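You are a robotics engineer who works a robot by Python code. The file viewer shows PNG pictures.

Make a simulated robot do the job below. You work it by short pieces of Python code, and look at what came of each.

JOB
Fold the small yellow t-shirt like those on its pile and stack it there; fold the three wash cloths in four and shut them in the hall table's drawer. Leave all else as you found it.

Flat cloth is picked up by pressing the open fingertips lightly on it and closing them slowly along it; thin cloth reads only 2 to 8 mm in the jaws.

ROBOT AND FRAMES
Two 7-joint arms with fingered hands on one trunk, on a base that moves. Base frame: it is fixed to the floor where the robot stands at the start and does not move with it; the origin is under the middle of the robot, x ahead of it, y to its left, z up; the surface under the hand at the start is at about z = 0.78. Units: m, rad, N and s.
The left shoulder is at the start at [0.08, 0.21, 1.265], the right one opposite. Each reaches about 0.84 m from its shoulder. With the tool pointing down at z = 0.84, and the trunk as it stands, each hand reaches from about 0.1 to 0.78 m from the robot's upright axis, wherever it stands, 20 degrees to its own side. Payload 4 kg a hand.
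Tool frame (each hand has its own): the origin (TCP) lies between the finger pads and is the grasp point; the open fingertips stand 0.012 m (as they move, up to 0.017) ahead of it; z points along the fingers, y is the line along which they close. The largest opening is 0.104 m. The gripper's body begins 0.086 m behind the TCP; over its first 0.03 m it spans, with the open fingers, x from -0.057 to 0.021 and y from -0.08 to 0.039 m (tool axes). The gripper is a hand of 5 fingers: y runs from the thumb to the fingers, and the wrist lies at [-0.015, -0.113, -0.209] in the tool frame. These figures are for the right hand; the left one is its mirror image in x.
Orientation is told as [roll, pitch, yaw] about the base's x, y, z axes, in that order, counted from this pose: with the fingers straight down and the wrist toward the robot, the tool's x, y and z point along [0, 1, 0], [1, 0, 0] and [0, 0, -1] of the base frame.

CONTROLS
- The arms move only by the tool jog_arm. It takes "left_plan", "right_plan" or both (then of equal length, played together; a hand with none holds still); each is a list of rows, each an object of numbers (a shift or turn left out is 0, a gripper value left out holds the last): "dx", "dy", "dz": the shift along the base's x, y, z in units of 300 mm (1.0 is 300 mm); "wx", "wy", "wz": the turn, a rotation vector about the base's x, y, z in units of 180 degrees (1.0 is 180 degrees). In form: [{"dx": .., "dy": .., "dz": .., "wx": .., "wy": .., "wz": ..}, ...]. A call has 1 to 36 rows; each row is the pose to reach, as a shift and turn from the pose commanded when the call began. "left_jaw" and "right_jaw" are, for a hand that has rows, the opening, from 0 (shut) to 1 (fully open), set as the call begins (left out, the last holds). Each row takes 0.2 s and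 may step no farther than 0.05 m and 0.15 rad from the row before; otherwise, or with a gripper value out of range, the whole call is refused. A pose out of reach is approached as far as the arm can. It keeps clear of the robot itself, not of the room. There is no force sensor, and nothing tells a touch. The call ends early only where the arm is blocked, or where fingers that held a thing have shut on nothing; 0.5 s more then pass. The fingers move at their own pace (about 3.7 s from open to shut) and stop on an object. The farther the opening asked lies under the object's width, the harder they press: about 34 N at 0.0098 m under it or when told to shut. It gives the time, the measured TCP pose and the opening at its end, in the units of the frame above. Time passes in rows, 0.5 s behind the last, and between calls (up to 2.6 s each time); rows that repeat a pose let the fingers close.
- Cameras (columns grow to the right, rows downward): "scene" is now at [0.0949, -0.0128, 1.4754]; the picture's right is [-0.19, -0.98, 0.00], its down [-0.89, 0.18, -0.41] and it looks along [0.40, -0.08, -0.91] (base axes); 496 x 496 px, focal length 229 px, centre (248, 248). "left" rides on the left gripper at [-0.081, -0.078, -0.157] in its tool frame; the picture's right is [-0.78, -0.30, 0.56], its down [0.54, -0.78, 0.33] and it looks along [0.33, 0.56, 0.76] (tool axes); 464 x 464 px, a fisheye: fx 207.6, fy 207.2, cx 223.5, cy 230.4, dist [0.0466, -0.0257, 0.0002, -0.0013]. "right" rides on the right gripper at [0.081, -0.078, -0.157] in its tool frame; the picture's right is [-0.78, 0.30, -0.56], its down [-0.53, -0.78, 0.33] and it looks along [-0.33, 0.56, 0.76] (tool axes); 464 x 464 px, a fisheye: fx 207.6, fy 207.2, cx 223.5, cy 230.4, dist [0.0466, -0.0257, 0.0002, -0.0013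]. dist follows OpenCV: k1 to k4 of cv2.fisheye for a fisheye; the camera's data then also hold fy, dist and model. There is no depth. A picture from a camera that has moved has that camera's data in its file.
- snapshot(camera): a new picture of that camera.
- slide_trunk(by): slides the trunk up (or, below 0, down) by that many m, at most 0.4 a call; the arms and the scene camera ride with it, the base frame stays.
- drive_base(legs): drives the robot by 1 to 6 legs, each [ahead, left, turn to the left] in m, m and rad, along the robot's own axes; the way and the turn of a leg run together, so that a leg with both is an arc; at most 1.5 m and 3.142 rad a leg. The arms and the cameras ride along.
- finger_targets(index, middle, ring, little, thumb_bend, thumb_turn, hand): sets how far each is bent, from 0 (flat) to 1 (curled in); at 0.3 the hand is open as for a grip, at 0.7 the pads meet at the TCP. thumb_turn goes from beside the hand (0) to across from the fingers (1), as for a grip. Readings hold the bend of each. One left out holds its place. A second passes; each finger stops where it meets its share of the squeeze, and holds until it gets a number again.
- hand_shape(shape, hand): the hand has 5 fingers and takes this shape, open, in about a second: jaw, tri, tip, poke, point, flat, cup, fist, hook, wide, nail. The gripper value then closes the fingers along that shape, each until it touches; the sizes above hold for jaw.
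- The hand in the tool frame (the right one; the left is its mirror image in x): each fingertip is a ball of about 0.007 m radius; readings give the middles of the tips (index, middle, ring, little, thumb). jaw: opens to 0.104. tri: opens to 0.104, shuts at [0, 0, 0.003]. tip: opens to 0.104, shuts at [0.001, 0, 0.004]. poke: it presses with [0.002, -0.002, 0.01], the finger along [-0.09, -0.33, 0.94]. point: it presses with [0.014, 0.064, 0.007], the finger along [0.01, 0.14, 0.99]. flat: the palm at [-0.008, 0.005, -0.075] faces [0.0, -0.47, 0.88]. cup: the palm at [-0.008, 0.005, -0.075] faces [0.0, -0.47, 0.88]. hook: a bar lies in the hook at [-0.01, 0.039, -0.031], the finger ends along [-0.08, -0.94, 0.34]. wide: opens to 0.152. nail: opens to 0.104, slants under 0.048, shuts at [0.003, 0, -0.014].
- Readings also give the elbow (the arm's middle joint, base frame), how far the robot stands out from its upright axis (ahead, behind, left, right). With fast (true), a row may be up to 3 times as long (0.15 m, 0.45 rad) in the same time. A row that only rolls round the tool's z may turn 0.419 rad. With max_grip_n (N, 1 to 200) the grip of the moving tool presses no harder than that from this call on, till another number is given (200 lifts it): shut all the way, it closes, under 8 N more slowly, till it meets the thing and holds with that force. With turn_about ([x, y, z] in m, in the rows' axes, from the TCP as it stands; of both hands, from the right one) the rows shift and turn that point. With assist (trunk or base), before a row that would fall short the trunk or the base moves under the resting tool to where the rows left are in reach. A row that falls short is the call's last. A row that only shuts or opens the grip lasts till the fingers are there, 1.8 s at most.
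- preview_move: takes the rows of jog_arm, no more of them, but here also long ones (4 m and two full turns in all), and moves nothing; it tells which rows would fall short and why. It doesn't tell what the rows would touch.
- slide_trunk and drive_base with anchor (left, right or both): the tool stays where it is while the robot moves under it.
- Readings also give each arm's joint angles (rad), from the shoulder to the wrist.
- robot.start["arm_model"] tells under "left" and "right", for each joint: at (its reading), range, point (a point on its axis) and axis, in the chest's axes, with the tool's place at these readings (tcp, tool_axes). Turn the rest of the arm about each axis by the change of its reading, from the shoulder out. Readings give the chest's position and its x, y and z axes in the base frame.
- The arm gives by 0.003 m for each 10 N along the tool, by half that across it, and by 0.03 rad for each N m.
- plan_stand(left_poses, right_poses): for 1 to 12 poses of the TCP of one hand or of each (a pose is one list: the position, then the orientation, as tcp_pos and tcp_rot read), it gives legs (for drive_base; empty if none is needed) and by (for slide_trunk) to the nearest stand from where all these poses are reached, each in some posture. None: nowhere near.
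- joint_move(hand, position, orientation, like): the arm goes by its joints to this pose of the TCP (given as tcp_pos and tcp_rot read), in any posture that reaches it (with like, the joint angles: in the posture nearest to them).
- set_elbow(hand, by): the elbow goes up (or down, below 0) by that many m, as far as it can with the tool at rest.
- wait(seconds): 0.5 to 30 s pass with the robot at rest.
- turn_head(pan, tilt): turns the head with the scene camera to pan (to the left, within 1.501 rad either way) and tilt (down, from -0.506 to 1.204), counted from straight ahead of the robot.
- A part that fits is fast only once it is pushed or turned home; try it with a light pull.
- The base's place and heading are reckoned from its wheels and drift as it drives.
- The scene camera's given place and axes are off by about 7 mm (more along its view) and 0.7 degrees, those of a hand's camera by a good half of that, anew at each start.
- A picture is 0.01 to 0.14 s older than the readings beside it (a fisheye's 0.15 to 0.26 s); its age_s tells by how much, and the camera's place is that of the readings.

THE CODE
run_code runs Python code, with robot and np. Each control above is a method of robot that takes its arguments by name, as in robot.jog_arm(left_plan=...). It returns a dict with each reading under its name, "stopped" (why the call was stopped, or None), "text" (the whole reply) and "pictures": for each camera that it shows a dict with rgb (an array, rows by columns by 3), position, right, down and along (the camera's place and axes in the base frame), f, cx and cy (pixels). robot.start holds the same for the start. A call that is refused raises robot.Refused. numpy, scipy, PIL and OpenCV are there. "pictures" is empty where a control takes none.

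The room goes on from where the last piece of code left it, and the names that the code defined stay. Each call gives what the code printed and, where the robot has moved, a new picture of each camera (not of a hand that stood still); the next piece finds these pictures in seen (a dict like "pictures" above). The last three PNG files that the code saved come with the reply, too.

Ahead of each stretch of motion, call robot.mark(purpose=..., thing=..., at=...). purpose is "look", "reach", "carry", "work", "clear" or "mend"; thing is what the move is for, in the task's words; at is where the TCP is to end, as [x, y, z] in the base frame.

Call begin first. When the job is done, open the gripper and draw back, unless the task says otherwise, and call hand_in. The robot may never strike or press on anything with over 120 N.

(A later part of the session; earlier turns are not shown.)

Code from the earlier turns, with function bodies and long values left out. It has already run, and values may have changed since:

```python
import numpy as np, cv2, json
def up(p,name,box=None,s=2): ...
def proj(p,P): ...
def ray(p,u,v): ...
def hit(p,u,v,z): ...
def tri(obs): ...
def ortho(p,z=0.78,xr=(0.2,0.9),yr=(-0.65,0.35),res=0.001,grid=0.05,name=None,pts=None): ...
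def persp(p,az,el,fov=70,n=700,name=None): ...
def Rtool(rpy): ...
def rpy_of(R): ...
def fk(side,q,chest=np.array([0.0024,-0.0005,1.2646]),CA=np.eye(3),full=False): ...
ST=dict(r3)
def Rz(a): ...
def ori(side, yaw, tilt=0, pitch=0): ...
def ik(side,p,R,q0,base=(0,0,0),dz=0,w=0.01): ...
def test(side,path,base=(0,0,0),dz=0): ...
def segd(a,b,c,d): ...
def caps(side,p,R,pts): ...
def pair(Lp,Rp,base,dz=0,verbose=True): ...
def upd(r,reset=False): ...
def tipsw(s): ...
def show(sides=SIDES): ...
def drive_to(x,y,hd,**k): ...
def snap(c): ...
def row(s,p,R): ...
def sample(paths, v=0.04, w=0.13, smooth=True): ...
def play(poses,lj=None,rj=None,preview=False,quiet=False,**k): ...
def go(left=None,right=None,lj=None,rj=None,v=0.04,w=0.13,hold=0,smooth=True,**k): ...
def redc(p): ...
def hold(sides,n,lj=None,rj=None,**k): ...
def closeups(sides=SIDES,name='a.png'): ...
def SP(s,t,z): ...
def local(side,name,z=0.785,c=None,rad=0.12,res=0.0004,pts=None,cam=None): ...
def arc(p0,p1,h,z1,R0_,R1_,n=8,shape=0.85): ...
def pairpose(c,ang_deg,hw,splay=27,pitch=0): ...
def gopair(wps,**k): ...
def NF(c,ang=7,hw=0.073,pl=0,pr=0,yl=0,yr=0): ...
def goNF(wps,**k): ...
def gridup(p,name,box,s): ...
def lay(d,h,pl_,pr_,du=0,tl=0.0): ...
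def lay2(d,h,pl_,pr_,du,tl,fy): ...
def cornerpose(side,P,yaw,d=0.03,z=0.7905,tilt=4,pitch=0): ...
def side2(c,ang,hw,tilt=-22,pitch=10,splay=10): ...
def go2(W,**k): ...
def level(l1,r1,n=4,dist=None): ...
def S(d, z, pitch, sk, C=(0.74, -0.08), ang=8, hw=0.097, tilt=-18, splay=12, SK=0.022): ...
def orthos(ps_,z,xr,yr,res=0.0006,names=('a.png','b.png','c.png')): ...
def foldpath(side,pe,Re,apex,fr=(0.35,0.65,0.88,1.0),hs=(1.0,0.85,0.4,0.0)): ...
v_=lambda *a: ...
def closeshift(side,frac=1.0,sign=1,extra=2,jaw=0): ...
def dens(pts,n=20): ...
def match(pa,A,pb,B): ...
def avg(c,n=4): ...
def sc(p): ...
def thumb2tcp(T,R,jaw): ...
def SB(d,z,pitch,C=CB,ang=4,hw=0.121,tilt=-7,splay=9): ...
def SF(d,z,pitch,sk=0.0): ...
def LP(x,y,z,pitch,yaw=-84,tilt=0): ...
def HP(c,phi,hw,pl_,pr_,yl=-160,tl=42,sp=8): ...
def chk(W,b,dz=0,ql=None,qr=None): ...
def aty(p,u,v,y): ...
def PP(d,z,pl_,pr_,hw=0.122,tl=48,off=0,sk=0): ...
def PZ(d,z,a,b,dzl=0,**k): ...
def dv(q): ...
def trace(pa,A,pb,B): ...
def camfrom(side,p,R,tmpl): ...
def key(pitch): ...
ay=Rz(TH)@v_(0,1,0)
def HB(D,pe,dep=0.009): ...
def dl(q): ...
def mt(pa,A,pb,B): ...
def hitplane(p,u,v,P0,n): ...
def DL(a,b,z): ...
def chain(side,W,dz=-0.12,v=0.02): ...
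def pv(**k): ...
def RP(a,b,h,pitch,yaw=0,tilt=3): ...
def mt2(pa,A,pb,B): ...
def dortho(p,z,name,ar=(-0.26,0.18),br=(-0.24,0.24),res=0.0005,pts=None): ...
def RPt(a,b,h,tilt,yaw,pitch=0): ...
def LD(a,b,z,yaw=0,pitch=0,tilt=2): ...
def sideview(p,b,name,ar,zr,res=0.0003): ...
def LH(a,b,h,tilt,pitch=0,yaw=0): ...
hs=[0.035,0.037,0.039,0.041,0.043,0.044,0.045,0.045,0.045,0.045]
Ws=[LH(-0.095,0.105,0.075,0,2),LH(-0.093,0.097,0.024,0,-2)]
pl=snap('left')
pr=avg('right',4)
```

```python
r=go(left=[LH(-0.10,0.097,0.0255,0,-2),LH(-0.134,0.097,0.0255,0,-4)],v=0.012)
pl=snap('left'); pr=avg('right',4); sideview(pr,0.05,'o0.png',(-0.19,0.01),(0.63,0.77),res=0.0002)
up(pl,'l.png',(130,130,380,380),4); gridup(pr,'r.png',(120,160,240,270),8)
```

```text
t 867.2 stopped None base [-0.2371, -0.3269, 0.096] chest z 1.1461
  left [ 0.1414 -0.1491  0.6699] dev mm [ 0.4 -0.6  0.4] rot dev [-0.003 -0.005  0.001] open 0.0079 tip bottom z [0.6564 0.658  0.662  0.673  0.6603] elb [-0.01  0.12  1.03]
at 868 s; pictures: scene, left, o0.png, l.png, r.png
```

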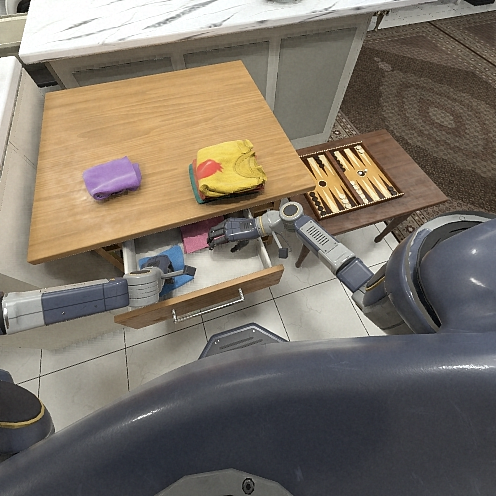

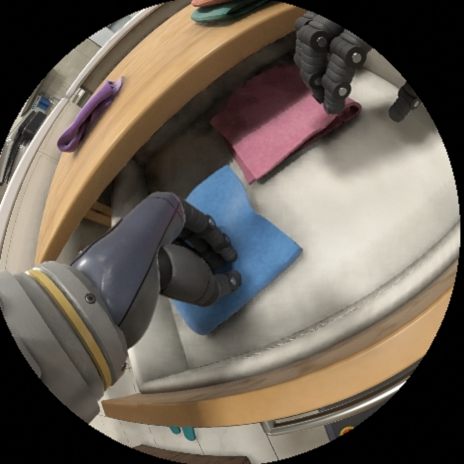

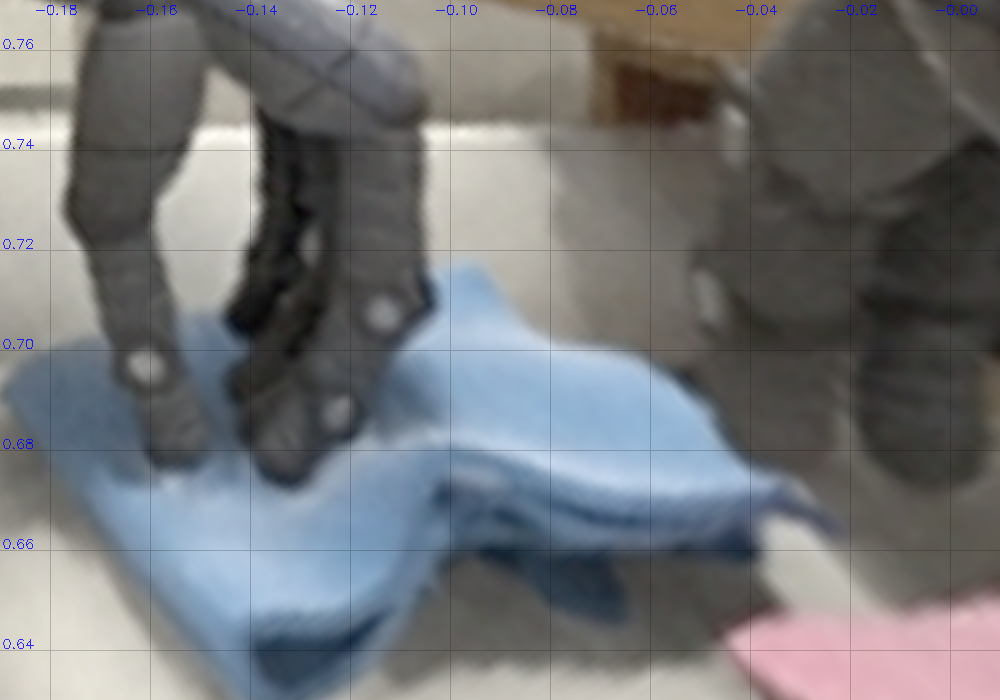

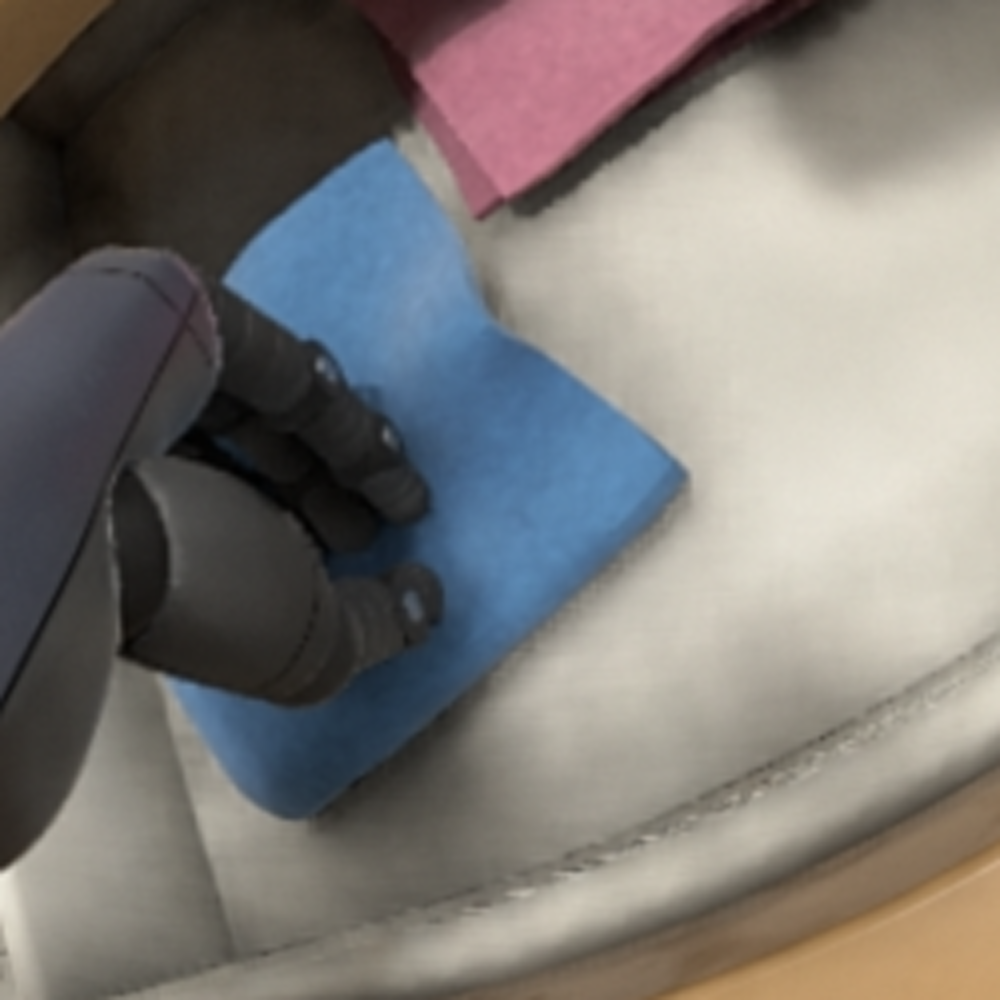

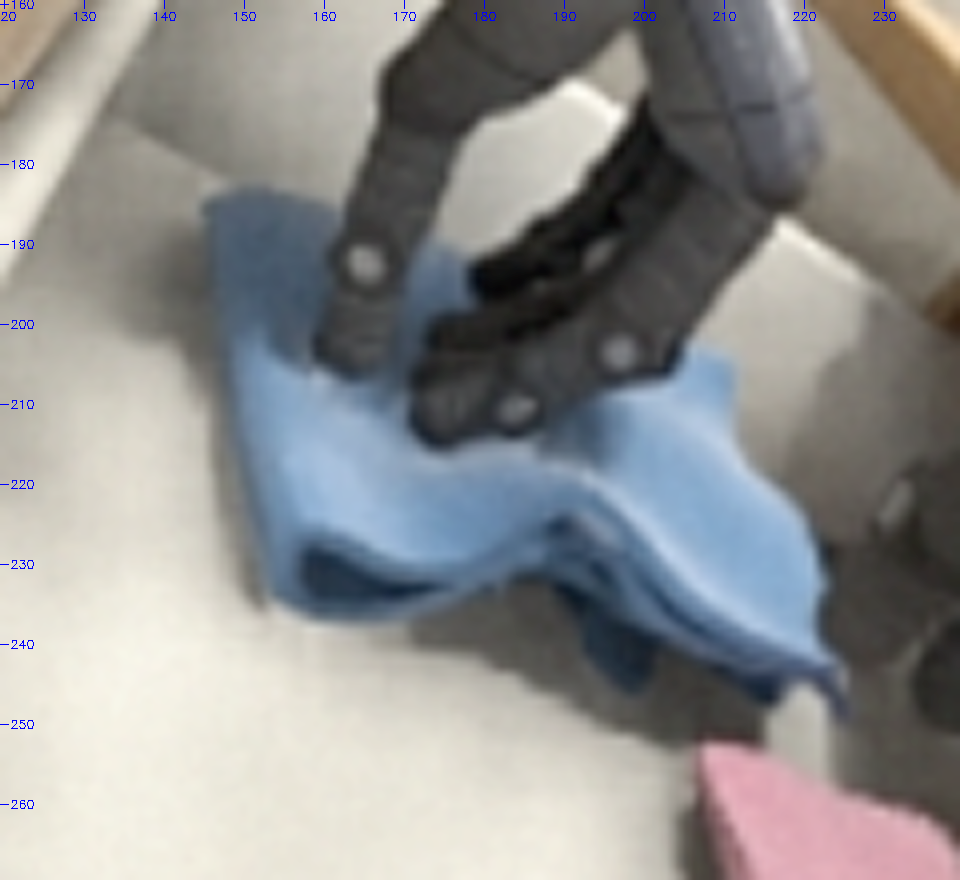

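```python
r=go(left=[LH(-0.13,0.097,0.05,0,-3),LH(-0.10,0.11,0.135,0,3)],v=0.03)
pl=avg('left',3); pr=avg('right',5); ps=avg('scene',3); S_=sc(ps)
dortho(pl,0.66,'l.png',ar=(-0.24,0.08),br=(-0.05,0.24),res=0.0004)
gridup(pr,'r.png',(130,165,240,265),9)
gridup(pl,'l2.png',(220,200,380,380),5)
```

```text
t 869.9 stopped None base [-0.2371, -0.3268, 0.096] chest z 1.1454
  left [ 0.1735 -0.1329  0.7776] dev mm [ 0.1 -1.1 -1.4] rot dev [-0.003 -0.002  0.001] open 0.0091 tip bottom z [0.7673 0.7668 0.7712 0.7824 0.7664] elb [-0.02  0.14  1.09]
at 870 s; pictures: scene, left, l.png, r.png, l2.png
```

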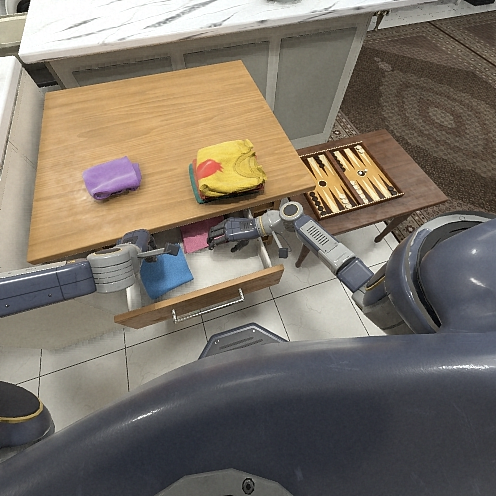

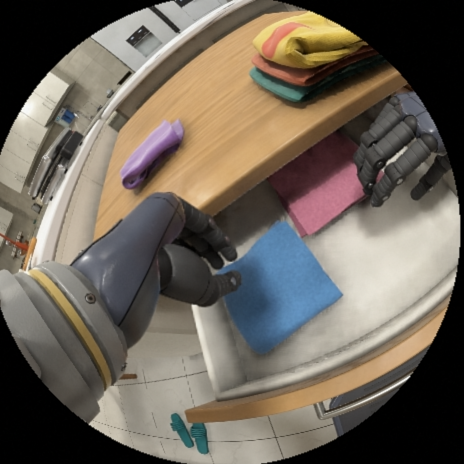

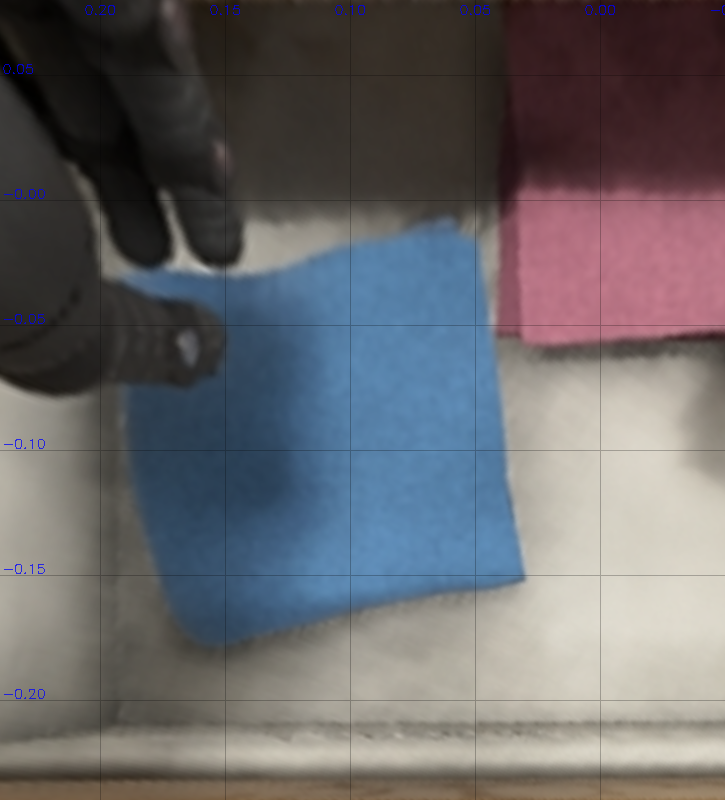

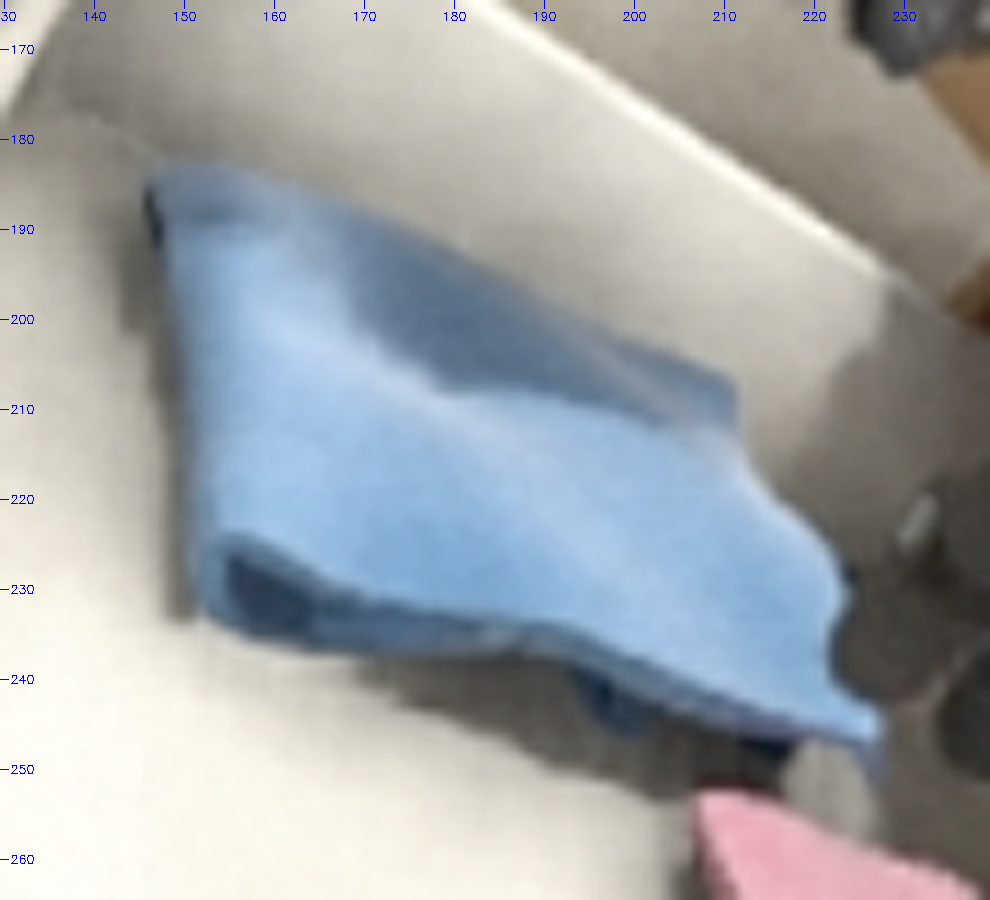

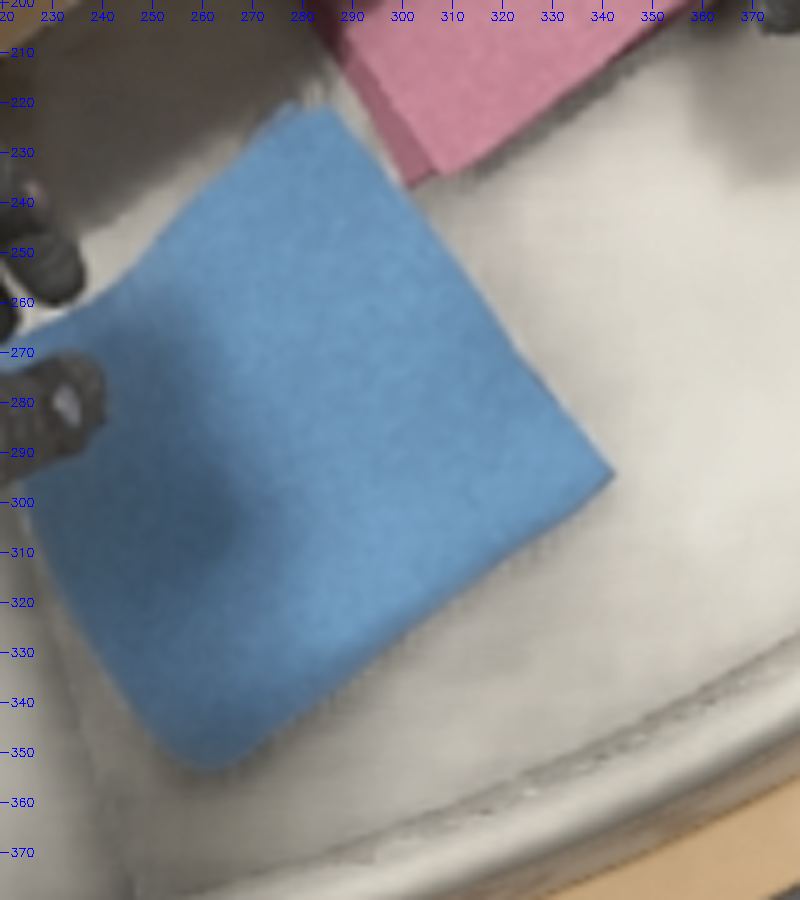

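```python
YW=-81
Lw=[LH(-0.103,0.12,0.125,2,0,-35),LH(-0.102,0.131,0.075,2,0,YW)]
Rw=[RP(-0.11,-0.135,0.095,34,yaw=-10,tilt=0),RP(-0.115,-0.18,0.112,34,yaw=-10,tilt=0)]
pv(left=Lw,right=Rw)
pv(left=Lw+[LH(-0.102,0.131,0.018,2,0,YW),LH(-0.11,0.11,0.15,2,0,-85),LH(-0.13,0.02,0.15,2,10,-90),LH(-0.13,0.12,0.03,2,5,-90)])
robot.mark(purpose='mend',thing='blue wash cloth',at=[float(x) for x in DL(-0.102,0.131,0.662)])
r=go(left=Lw,right=Rw,lj=0.52,v=0.03)
pl=avg('left',2); tp=tipsw('left'); tp[:,2]=0.66
dortho(pl,0.663,'l.png',ar=(-0.24,0.08),br=(-0.05,0.24),res=0.0004,pts=tp)
```

```text
11 every row is in reach
32 every row is in reach
t 872.8 stopped None base [-0.2371, -0.3268, 0.096] chest z 1.1467
  left [ 0.169  -0.1122  0.7179] dev mm [-0.  -1.  -1.1] rot dev [-0.001  0.004 -0.002] open 0.0528 tip bottom z [0.7065 0.7075 0.711  0.7259 0.708 ] elb [0.02 0.11 1.18]
  right [ 0.191  -0.4209  0.7555] dev mm [ 0.2  0.8 -0.5] rot dev [-0.     0.002  0.003] open 0.0629 tip bottom z [0.7676 0.7668 0.771  0.7824 0.7236] elb [-0.1  -0.68  0.89]
at 873 s; pictures: scene, right, left, l.png
```

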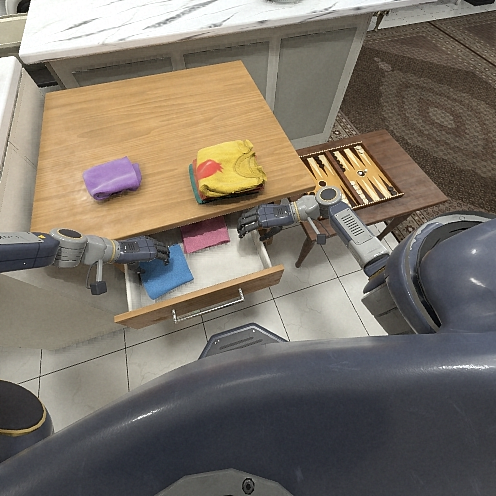

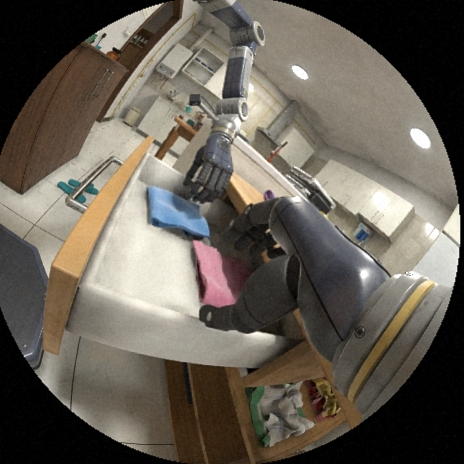

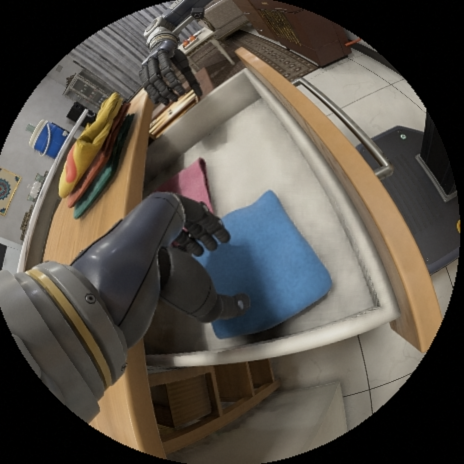

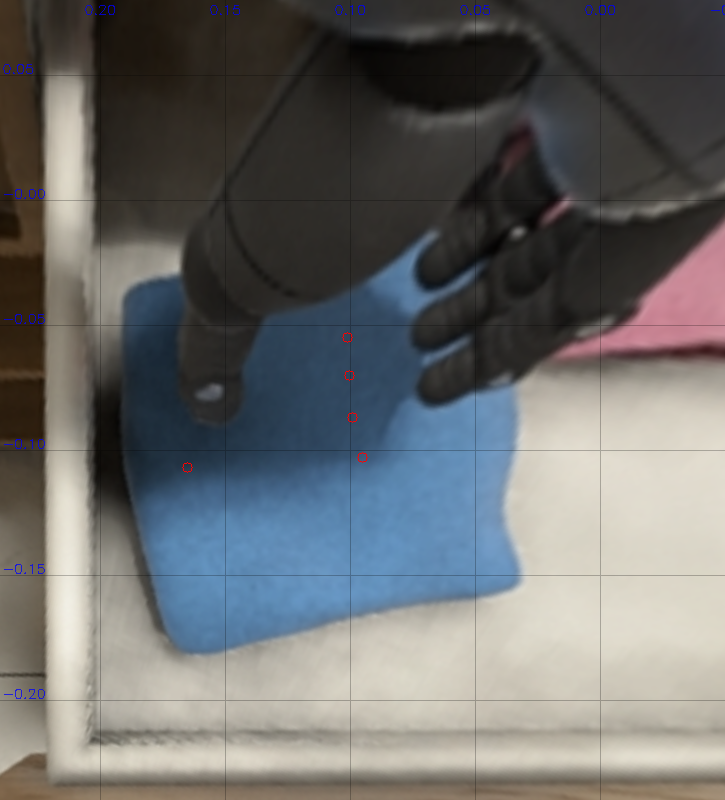

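```python
r=go(left=[LH(-0.107,0.133,0.04,2,0,YW),LH(-0.107,0.133,0.0185,2,0,YW)],v=[0.025,0.015])
r=hold(['left'],2,lj=0)
print(np.array(ST['left_fingertips']).round(4))
pl=snap('left'); up(pl,'l0.png',(130,150,380,400),4)
r=go(left=[LH(-0.11,0.125,0.05,2,0,YW),LH(-0.12,0.085,0.11,2,4,-86),LH(-0.128,0.02,0.145,2,12,-90)],v=0.025)
print(np.array(ST['left_fingertips']).round(4))
pl=snap('left'); pr=avg('right',4); ps=avg('scene',3); S_=sc(ps)
u,v=proj(pr,ST['left_tcp_pos']).astype(int); gridup(pr,'r.png',(u-75,v-30,u+45,v+90),8)
up(pl,'l.png',(130,150,380,400),4)
```

```text
t 873.8 stopped None base [-0.2371, -0.3268, 0.096] chest z 1.147
  left [ 0.1649 -0.1115  0.6657] dev mm [ 1.1 -1.7  3.2] rot dev [-0.008 -0.004  0.   ] open 0.053 tip bottom z [0.6546 0.6563 0.6603 0.6743 0.6555] elb [0.02 0.12 1.13]
t 876.7 stopped None base [-0.2371, -0.3268, 0.096] chest z 1.1467
  left [ 0.1643 -0.1135  0.6662] dev mm [ 0.5 -3.7  3.7] rot dev [-0.007 -0.002 -0.007] open 0.0077 tip bottom z [0.6555 0.6556 0.6594 0.6732 0.657 ] elb [0.02 0.11 1.13]
[[-0.0061  0.0099  0.0036]
 [ 0.0107  0.0092  0.004 ]
 [ 0.0282  0.0088  0.0008]
 [ 0.0419  0.0063 -0.0125]
 [-0.0011 -0.015   0.0021]]
t 879.4 stopped None base [-0.2371, -0.3268, 0.096] chest z 1.146
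  left [ 0.156  -0.2253  0.7879] dev mm [ 0.4 -0.9 -1.1] rot dev [0.001 0.001 0.003] open 0.0 tip bottom z [0.7762 0.7764 0.7834 0.794  0.775 ] elb [0.03 0.1  1.19]
[[-0.0051  0.0094  0.0066]
 [ 0.0114  0.0068  0.0064]
 [ 0.0285  0.0044 -0.0006]
 [ 0.0421  0.0018 -0.0115]
 [-0.0032 -0.0142  0.0029]]
at 880 s; pictures: scene, left, l0.png, r.png, l.png
```

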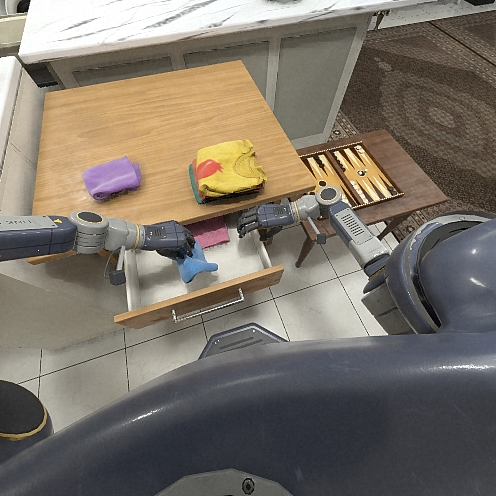

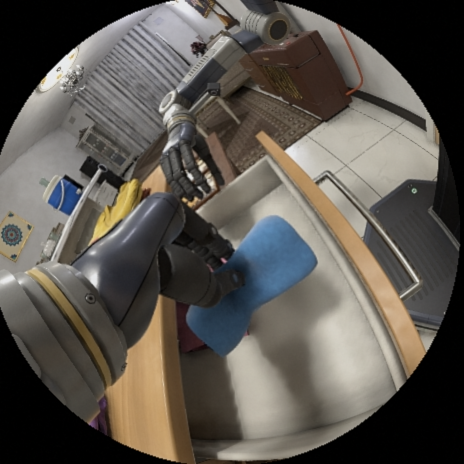

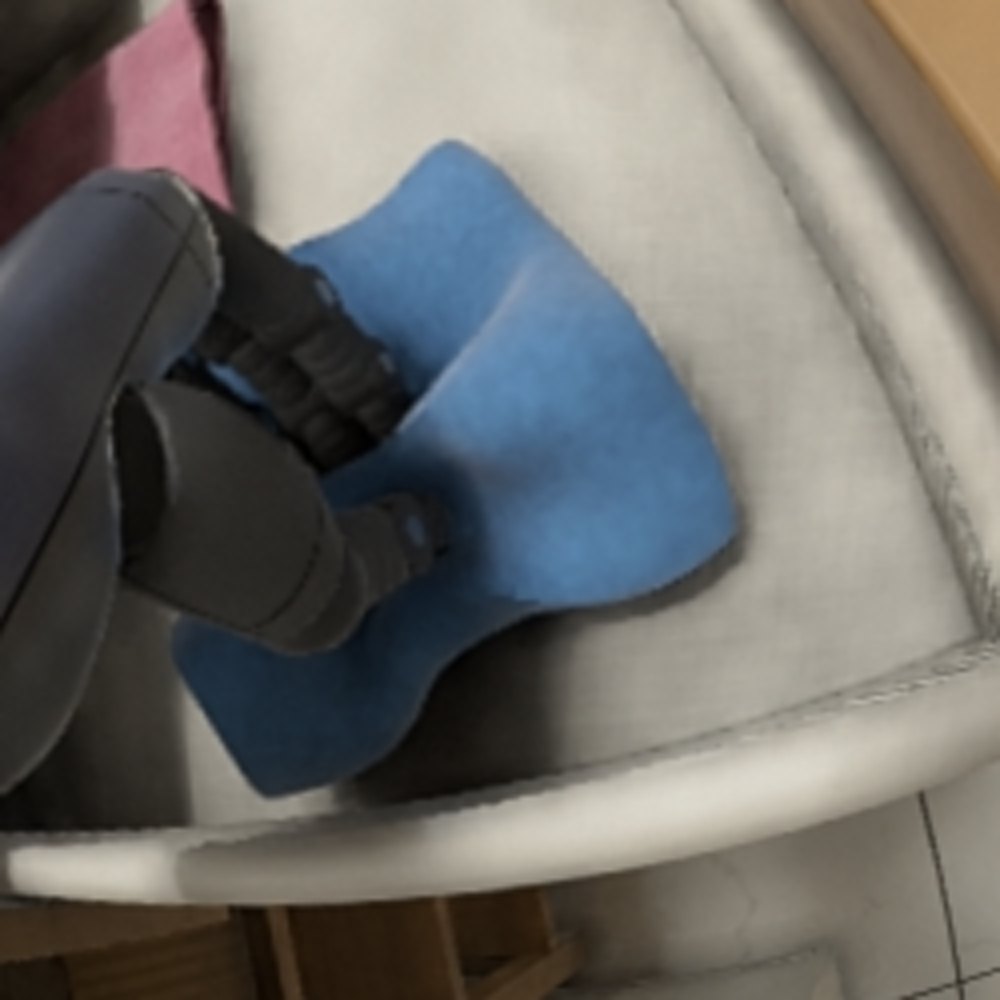

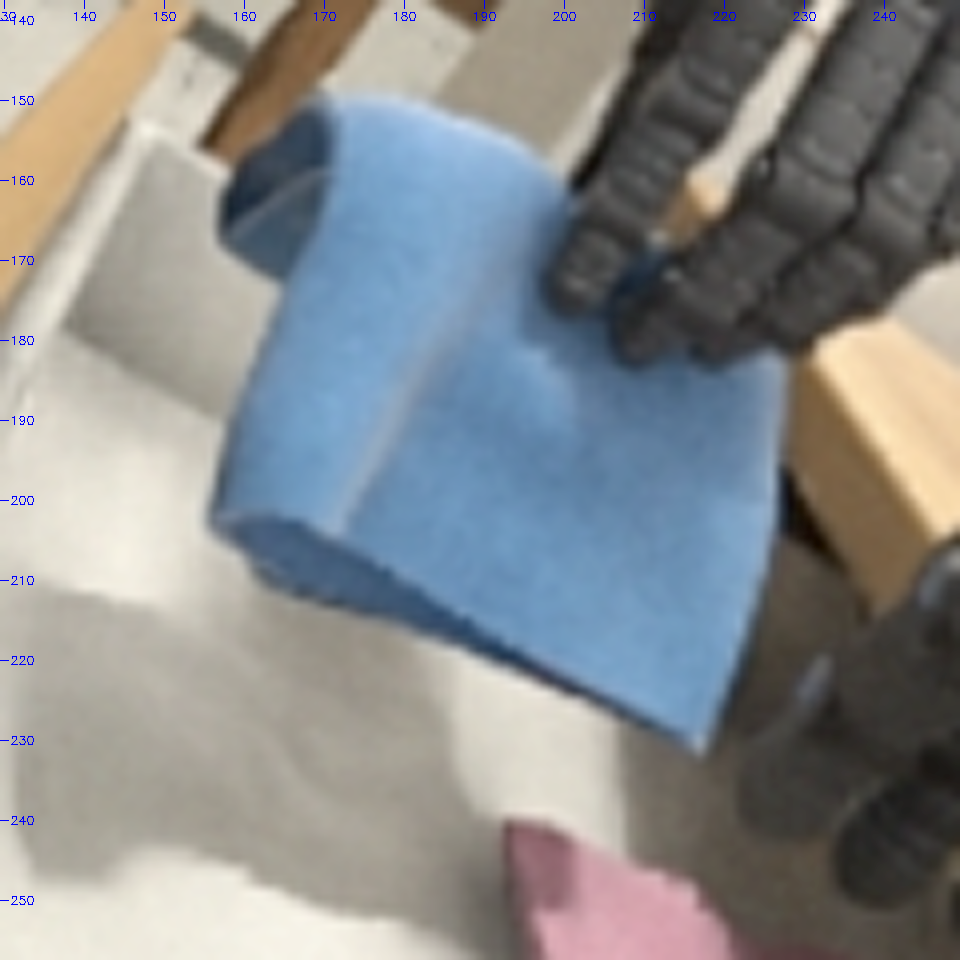

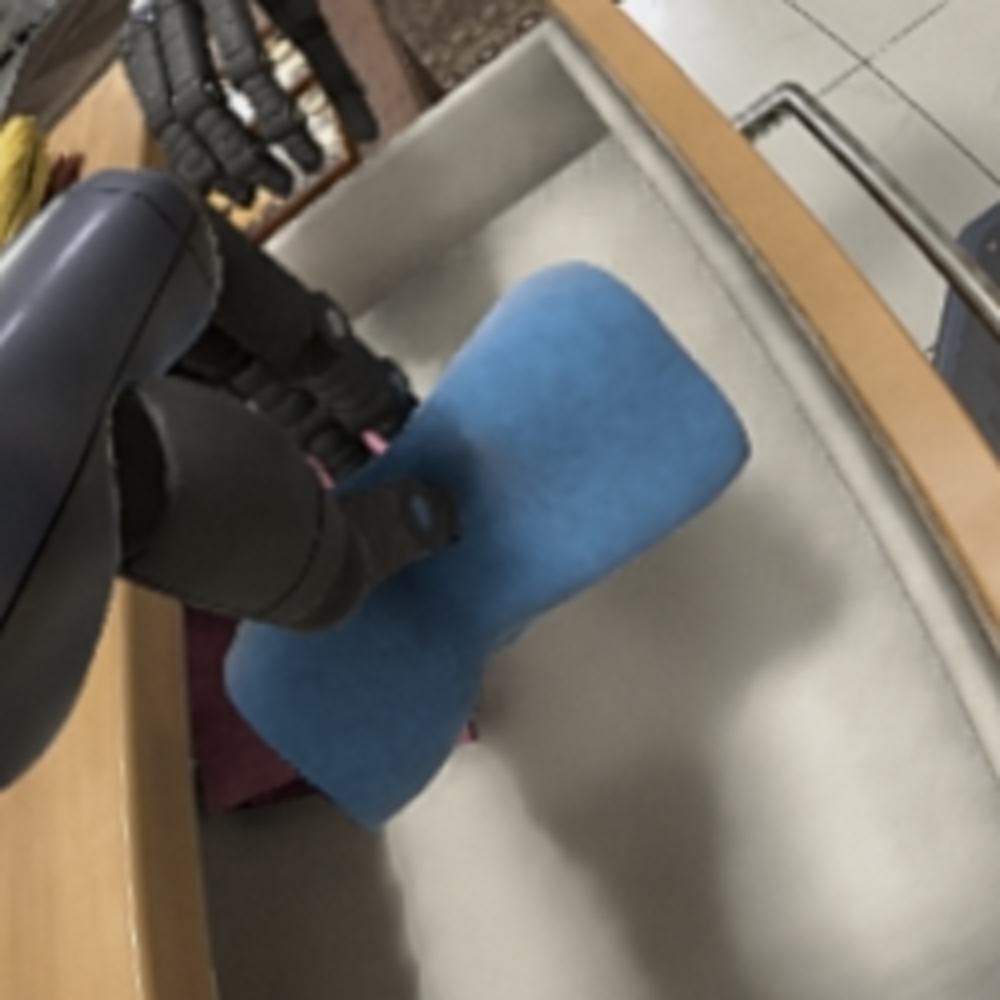

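```python
ps=avg('scene',8); S_=sc(ps); gridup(ps,'s.png',(165,235,230,295),14)
T=dl(ST['left_tcp_pos']); print(T)
for nm,a,b in [('upper near tip',(156,203),(217,267))]:
    X,e=tri([(pr,*a),(S_,*b)]); print(nm,dl(X)-T,e)
print('fold near end',dl(tri([(pr,158,167),(pl,317,262)])[0])-T)
for b in (-0.03,-0.01,0.01): print(b,dl(hitplane(pr,217,232,DL(0,b,0),ay))-T)
```

```text
[-0.128  0.019  0.788]
upper near tip [-0.044 -0.075 -0.063] [0.0041, 0.0041]
fold near end [-0.068  0.016 -0.046]
-0.03 [ 0.068 -0.049 -0.068]
-0.01 [ 0.079 -0.029 -0.076]
0.01 [ 0.091 -0.009 -0.085]
at 880 s; pictures: s.png
```

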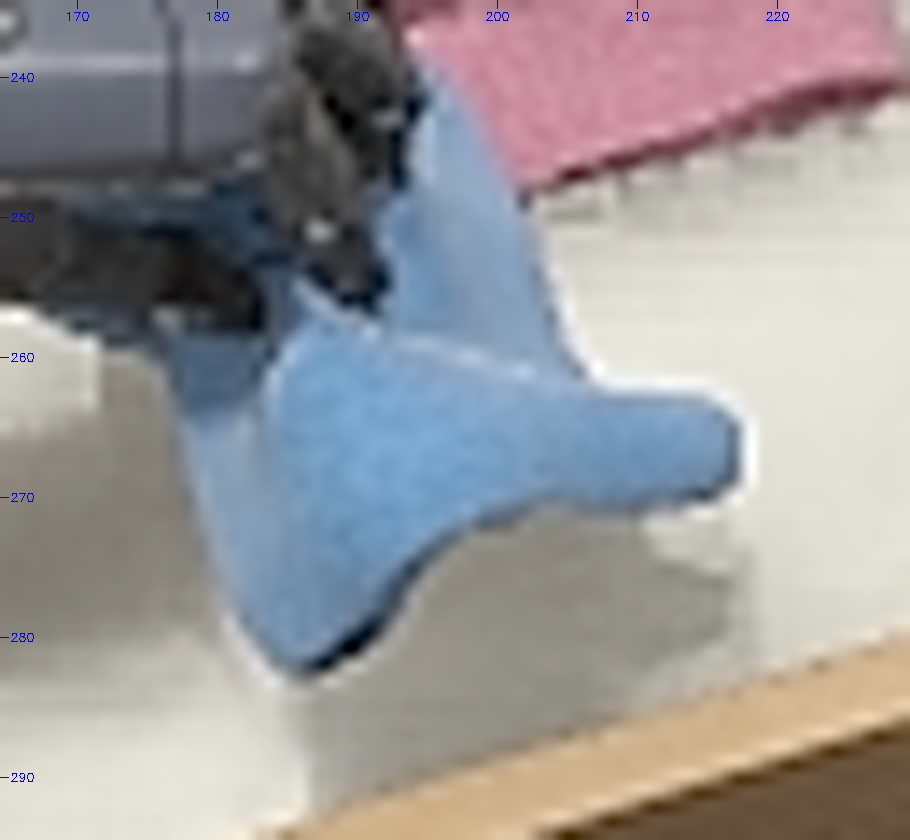

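```python
Ws=[LH(-0.134,-0.015,0.105,2,18,-90),LH(-0.135,-0.012,0.084,2,20,-90),LH(-0.135,0.018,0.064,2,18,-90),LH(-0.133,0.06,0.045,2,12,-90),LH(-0.128,0.108,0.028,2,2,-90)]
pv(left=Ws)
robot.mark(purpose='carry',thing='blue wash cloth',at=[float(x) for x in Ws[-1][0]])
r=go(left=Ws,v=[0.025,0.015,0.018,0.02,0.02])
pl=snap('left'); pr=avg('right',5); ps=avg('scene',3); S_=sc(ps)
u,v=proj(pr,ST['left_tcp_pos']).astype(int); gridup(pr,'r.png',(u-50,v-30,u+50,v+60),9)
up(pl,'l.png',(130,150,380,400),4); gridup(ps,'s.png',(135,235,215,305),11)
```

```text
6 every row is in reach
t 882.9 stopped None base [-0.2371, -0.3269, 0.096] chest z 1.1462
  left [ 0.146  -0.1389  0.6745] dev mm [ 0.2 -2.   2.5] rot dev [-0.005 -0.001 -0.003] open 0.0 tip bottom z [0.6617 0.6618 0.6712 0.6805 0.663 ] elb [0.03 0.11 1.13]
at 883 s; pictures: scene, left, r.png, l.png, s.png
```

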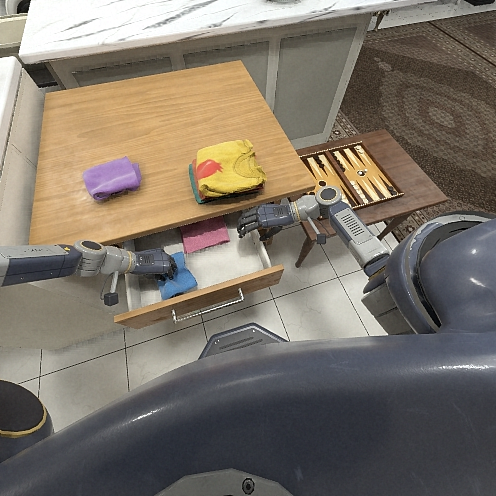

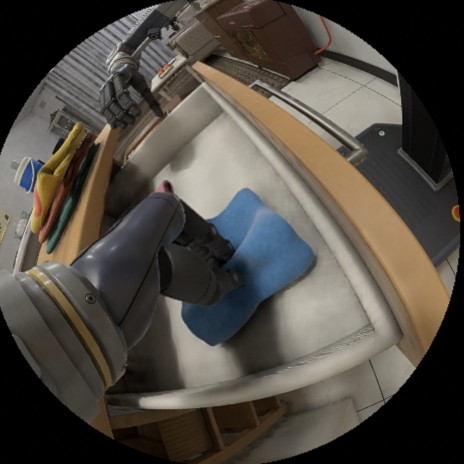

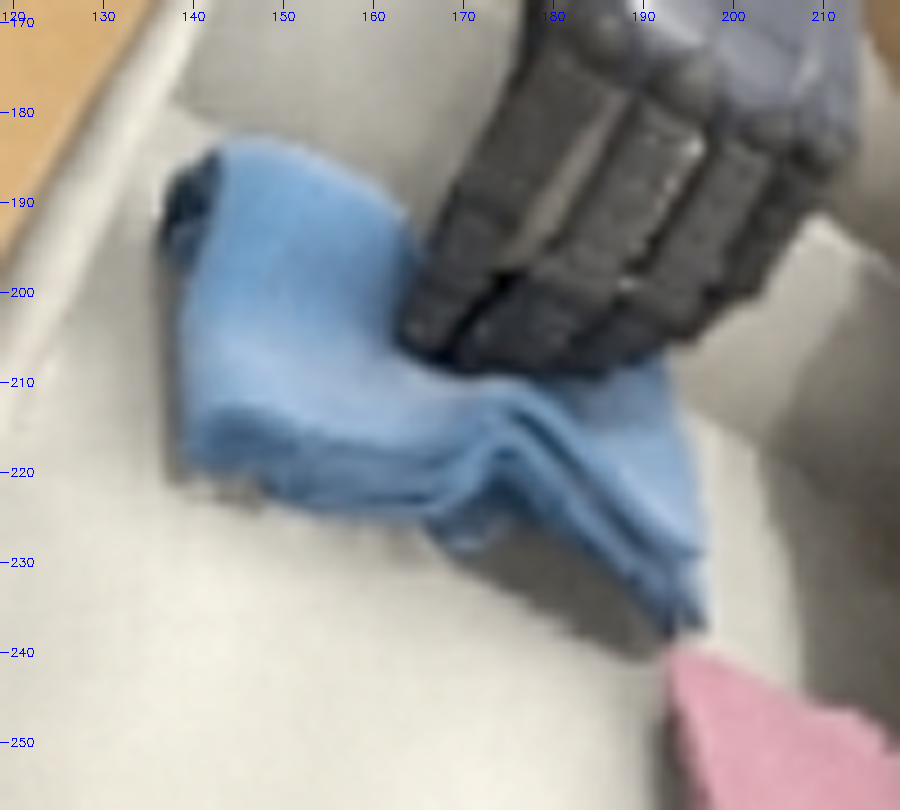

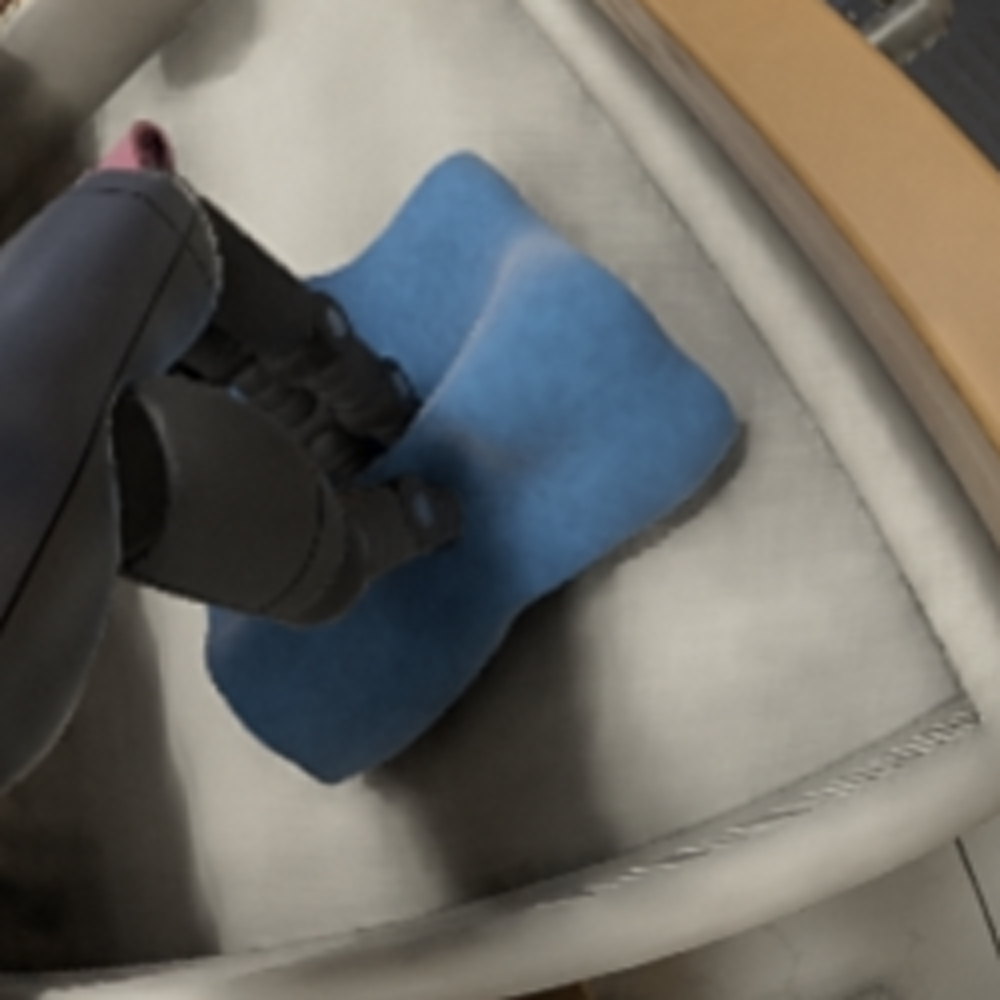

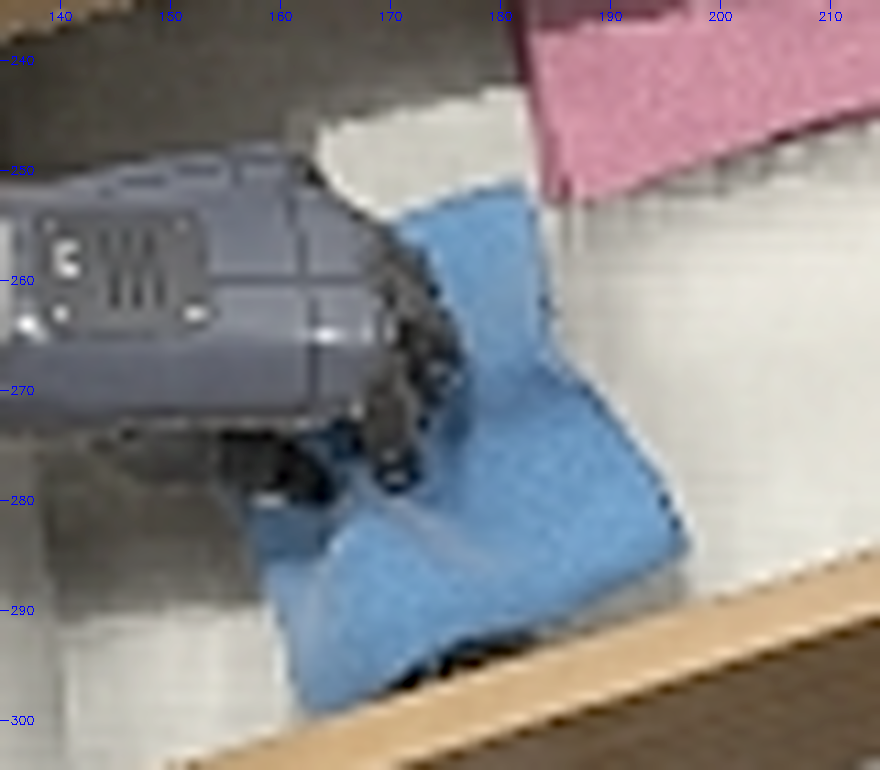

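```python
Wk=[RP(-0.10,-0.11,0.085,36,yaw=-8,tilt=-3),RP(-0.085,-0.035,0.062,42,yaw=-6,tilt=-5)]
pq=camfrom('right',*Wk[-1],pr); print(dl(pq['position']),proj(pq,[DL(-0.19,0.04,0.65),DL(-0.1,0.04,0.66),DL(-0.05,0.04,0.65)]).round())
Rk=Wk[-1][1]
for q in [(-0.015,-0.113,-0.209),(0.021,-0.08,-0.086),(-0.057,-0.08,-0.116),(-0.058,0.06,-0.08),(0,-0.047,0.009),(0.006,0.047,0.01)]: print(dl(Wk[-1][0]+Rk@np.array(q)))
pv(right=Wk)
```

```text
[-0.177 -0.19   0.776] [[111. 234.]
 [180. 258.]
 [208. 277.]]
[-0.087 -0.26   0.784]
[-0.117 -0.149  0.718]
[-0.04  -0.178  0.734]
[-0.02  -0.051  0.8  ]
[-0.091 -0.063  0.668]
[-0.085  0.007  0.73 ]
5 every row is in reach
at 883 s; pictures: scene
```

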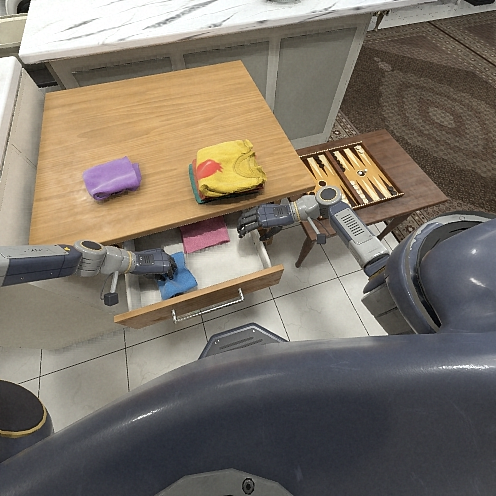

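```python
Wk=[RP(-0.108,-0.11,0.088,36,yaw=-6,tilt=0),RP(-0.10,-0.04,0.064,41,yaw=-3,tilt=-2)]
robot.mark(purpose='look',thing='blue wash cloth',at=[float(x) for x in Wk[-1][0]])
r=go(right=Wk,v=0.03)
pr=avg('right',8); gridup(pr,'r.png',(110,190,240,300),8)
sideview(pr,0.04,'o.png',(-0.21,-0.02),(0.625,0.735),res=0.0002)
print(dl(pr['position']))
```

```text
t 884.6 stopped None base [-0.2371, -0.3268, 0.096] chest z 1.1455
  right [ 0.1903 -0.2807  0.7073] dev mm [ 0.2  0.2 -0.7] rot dev [-0.001 -0.001 -0.002] open 0.0629 tip bottom z [0.7236 0.7222 0.7256 0.7359 0.6718] elb [-0.04 -0.63  0.88]
[-0.188 -0.198  0.777]
at 885 s; pictures: scene, right, r.png, o.png
```

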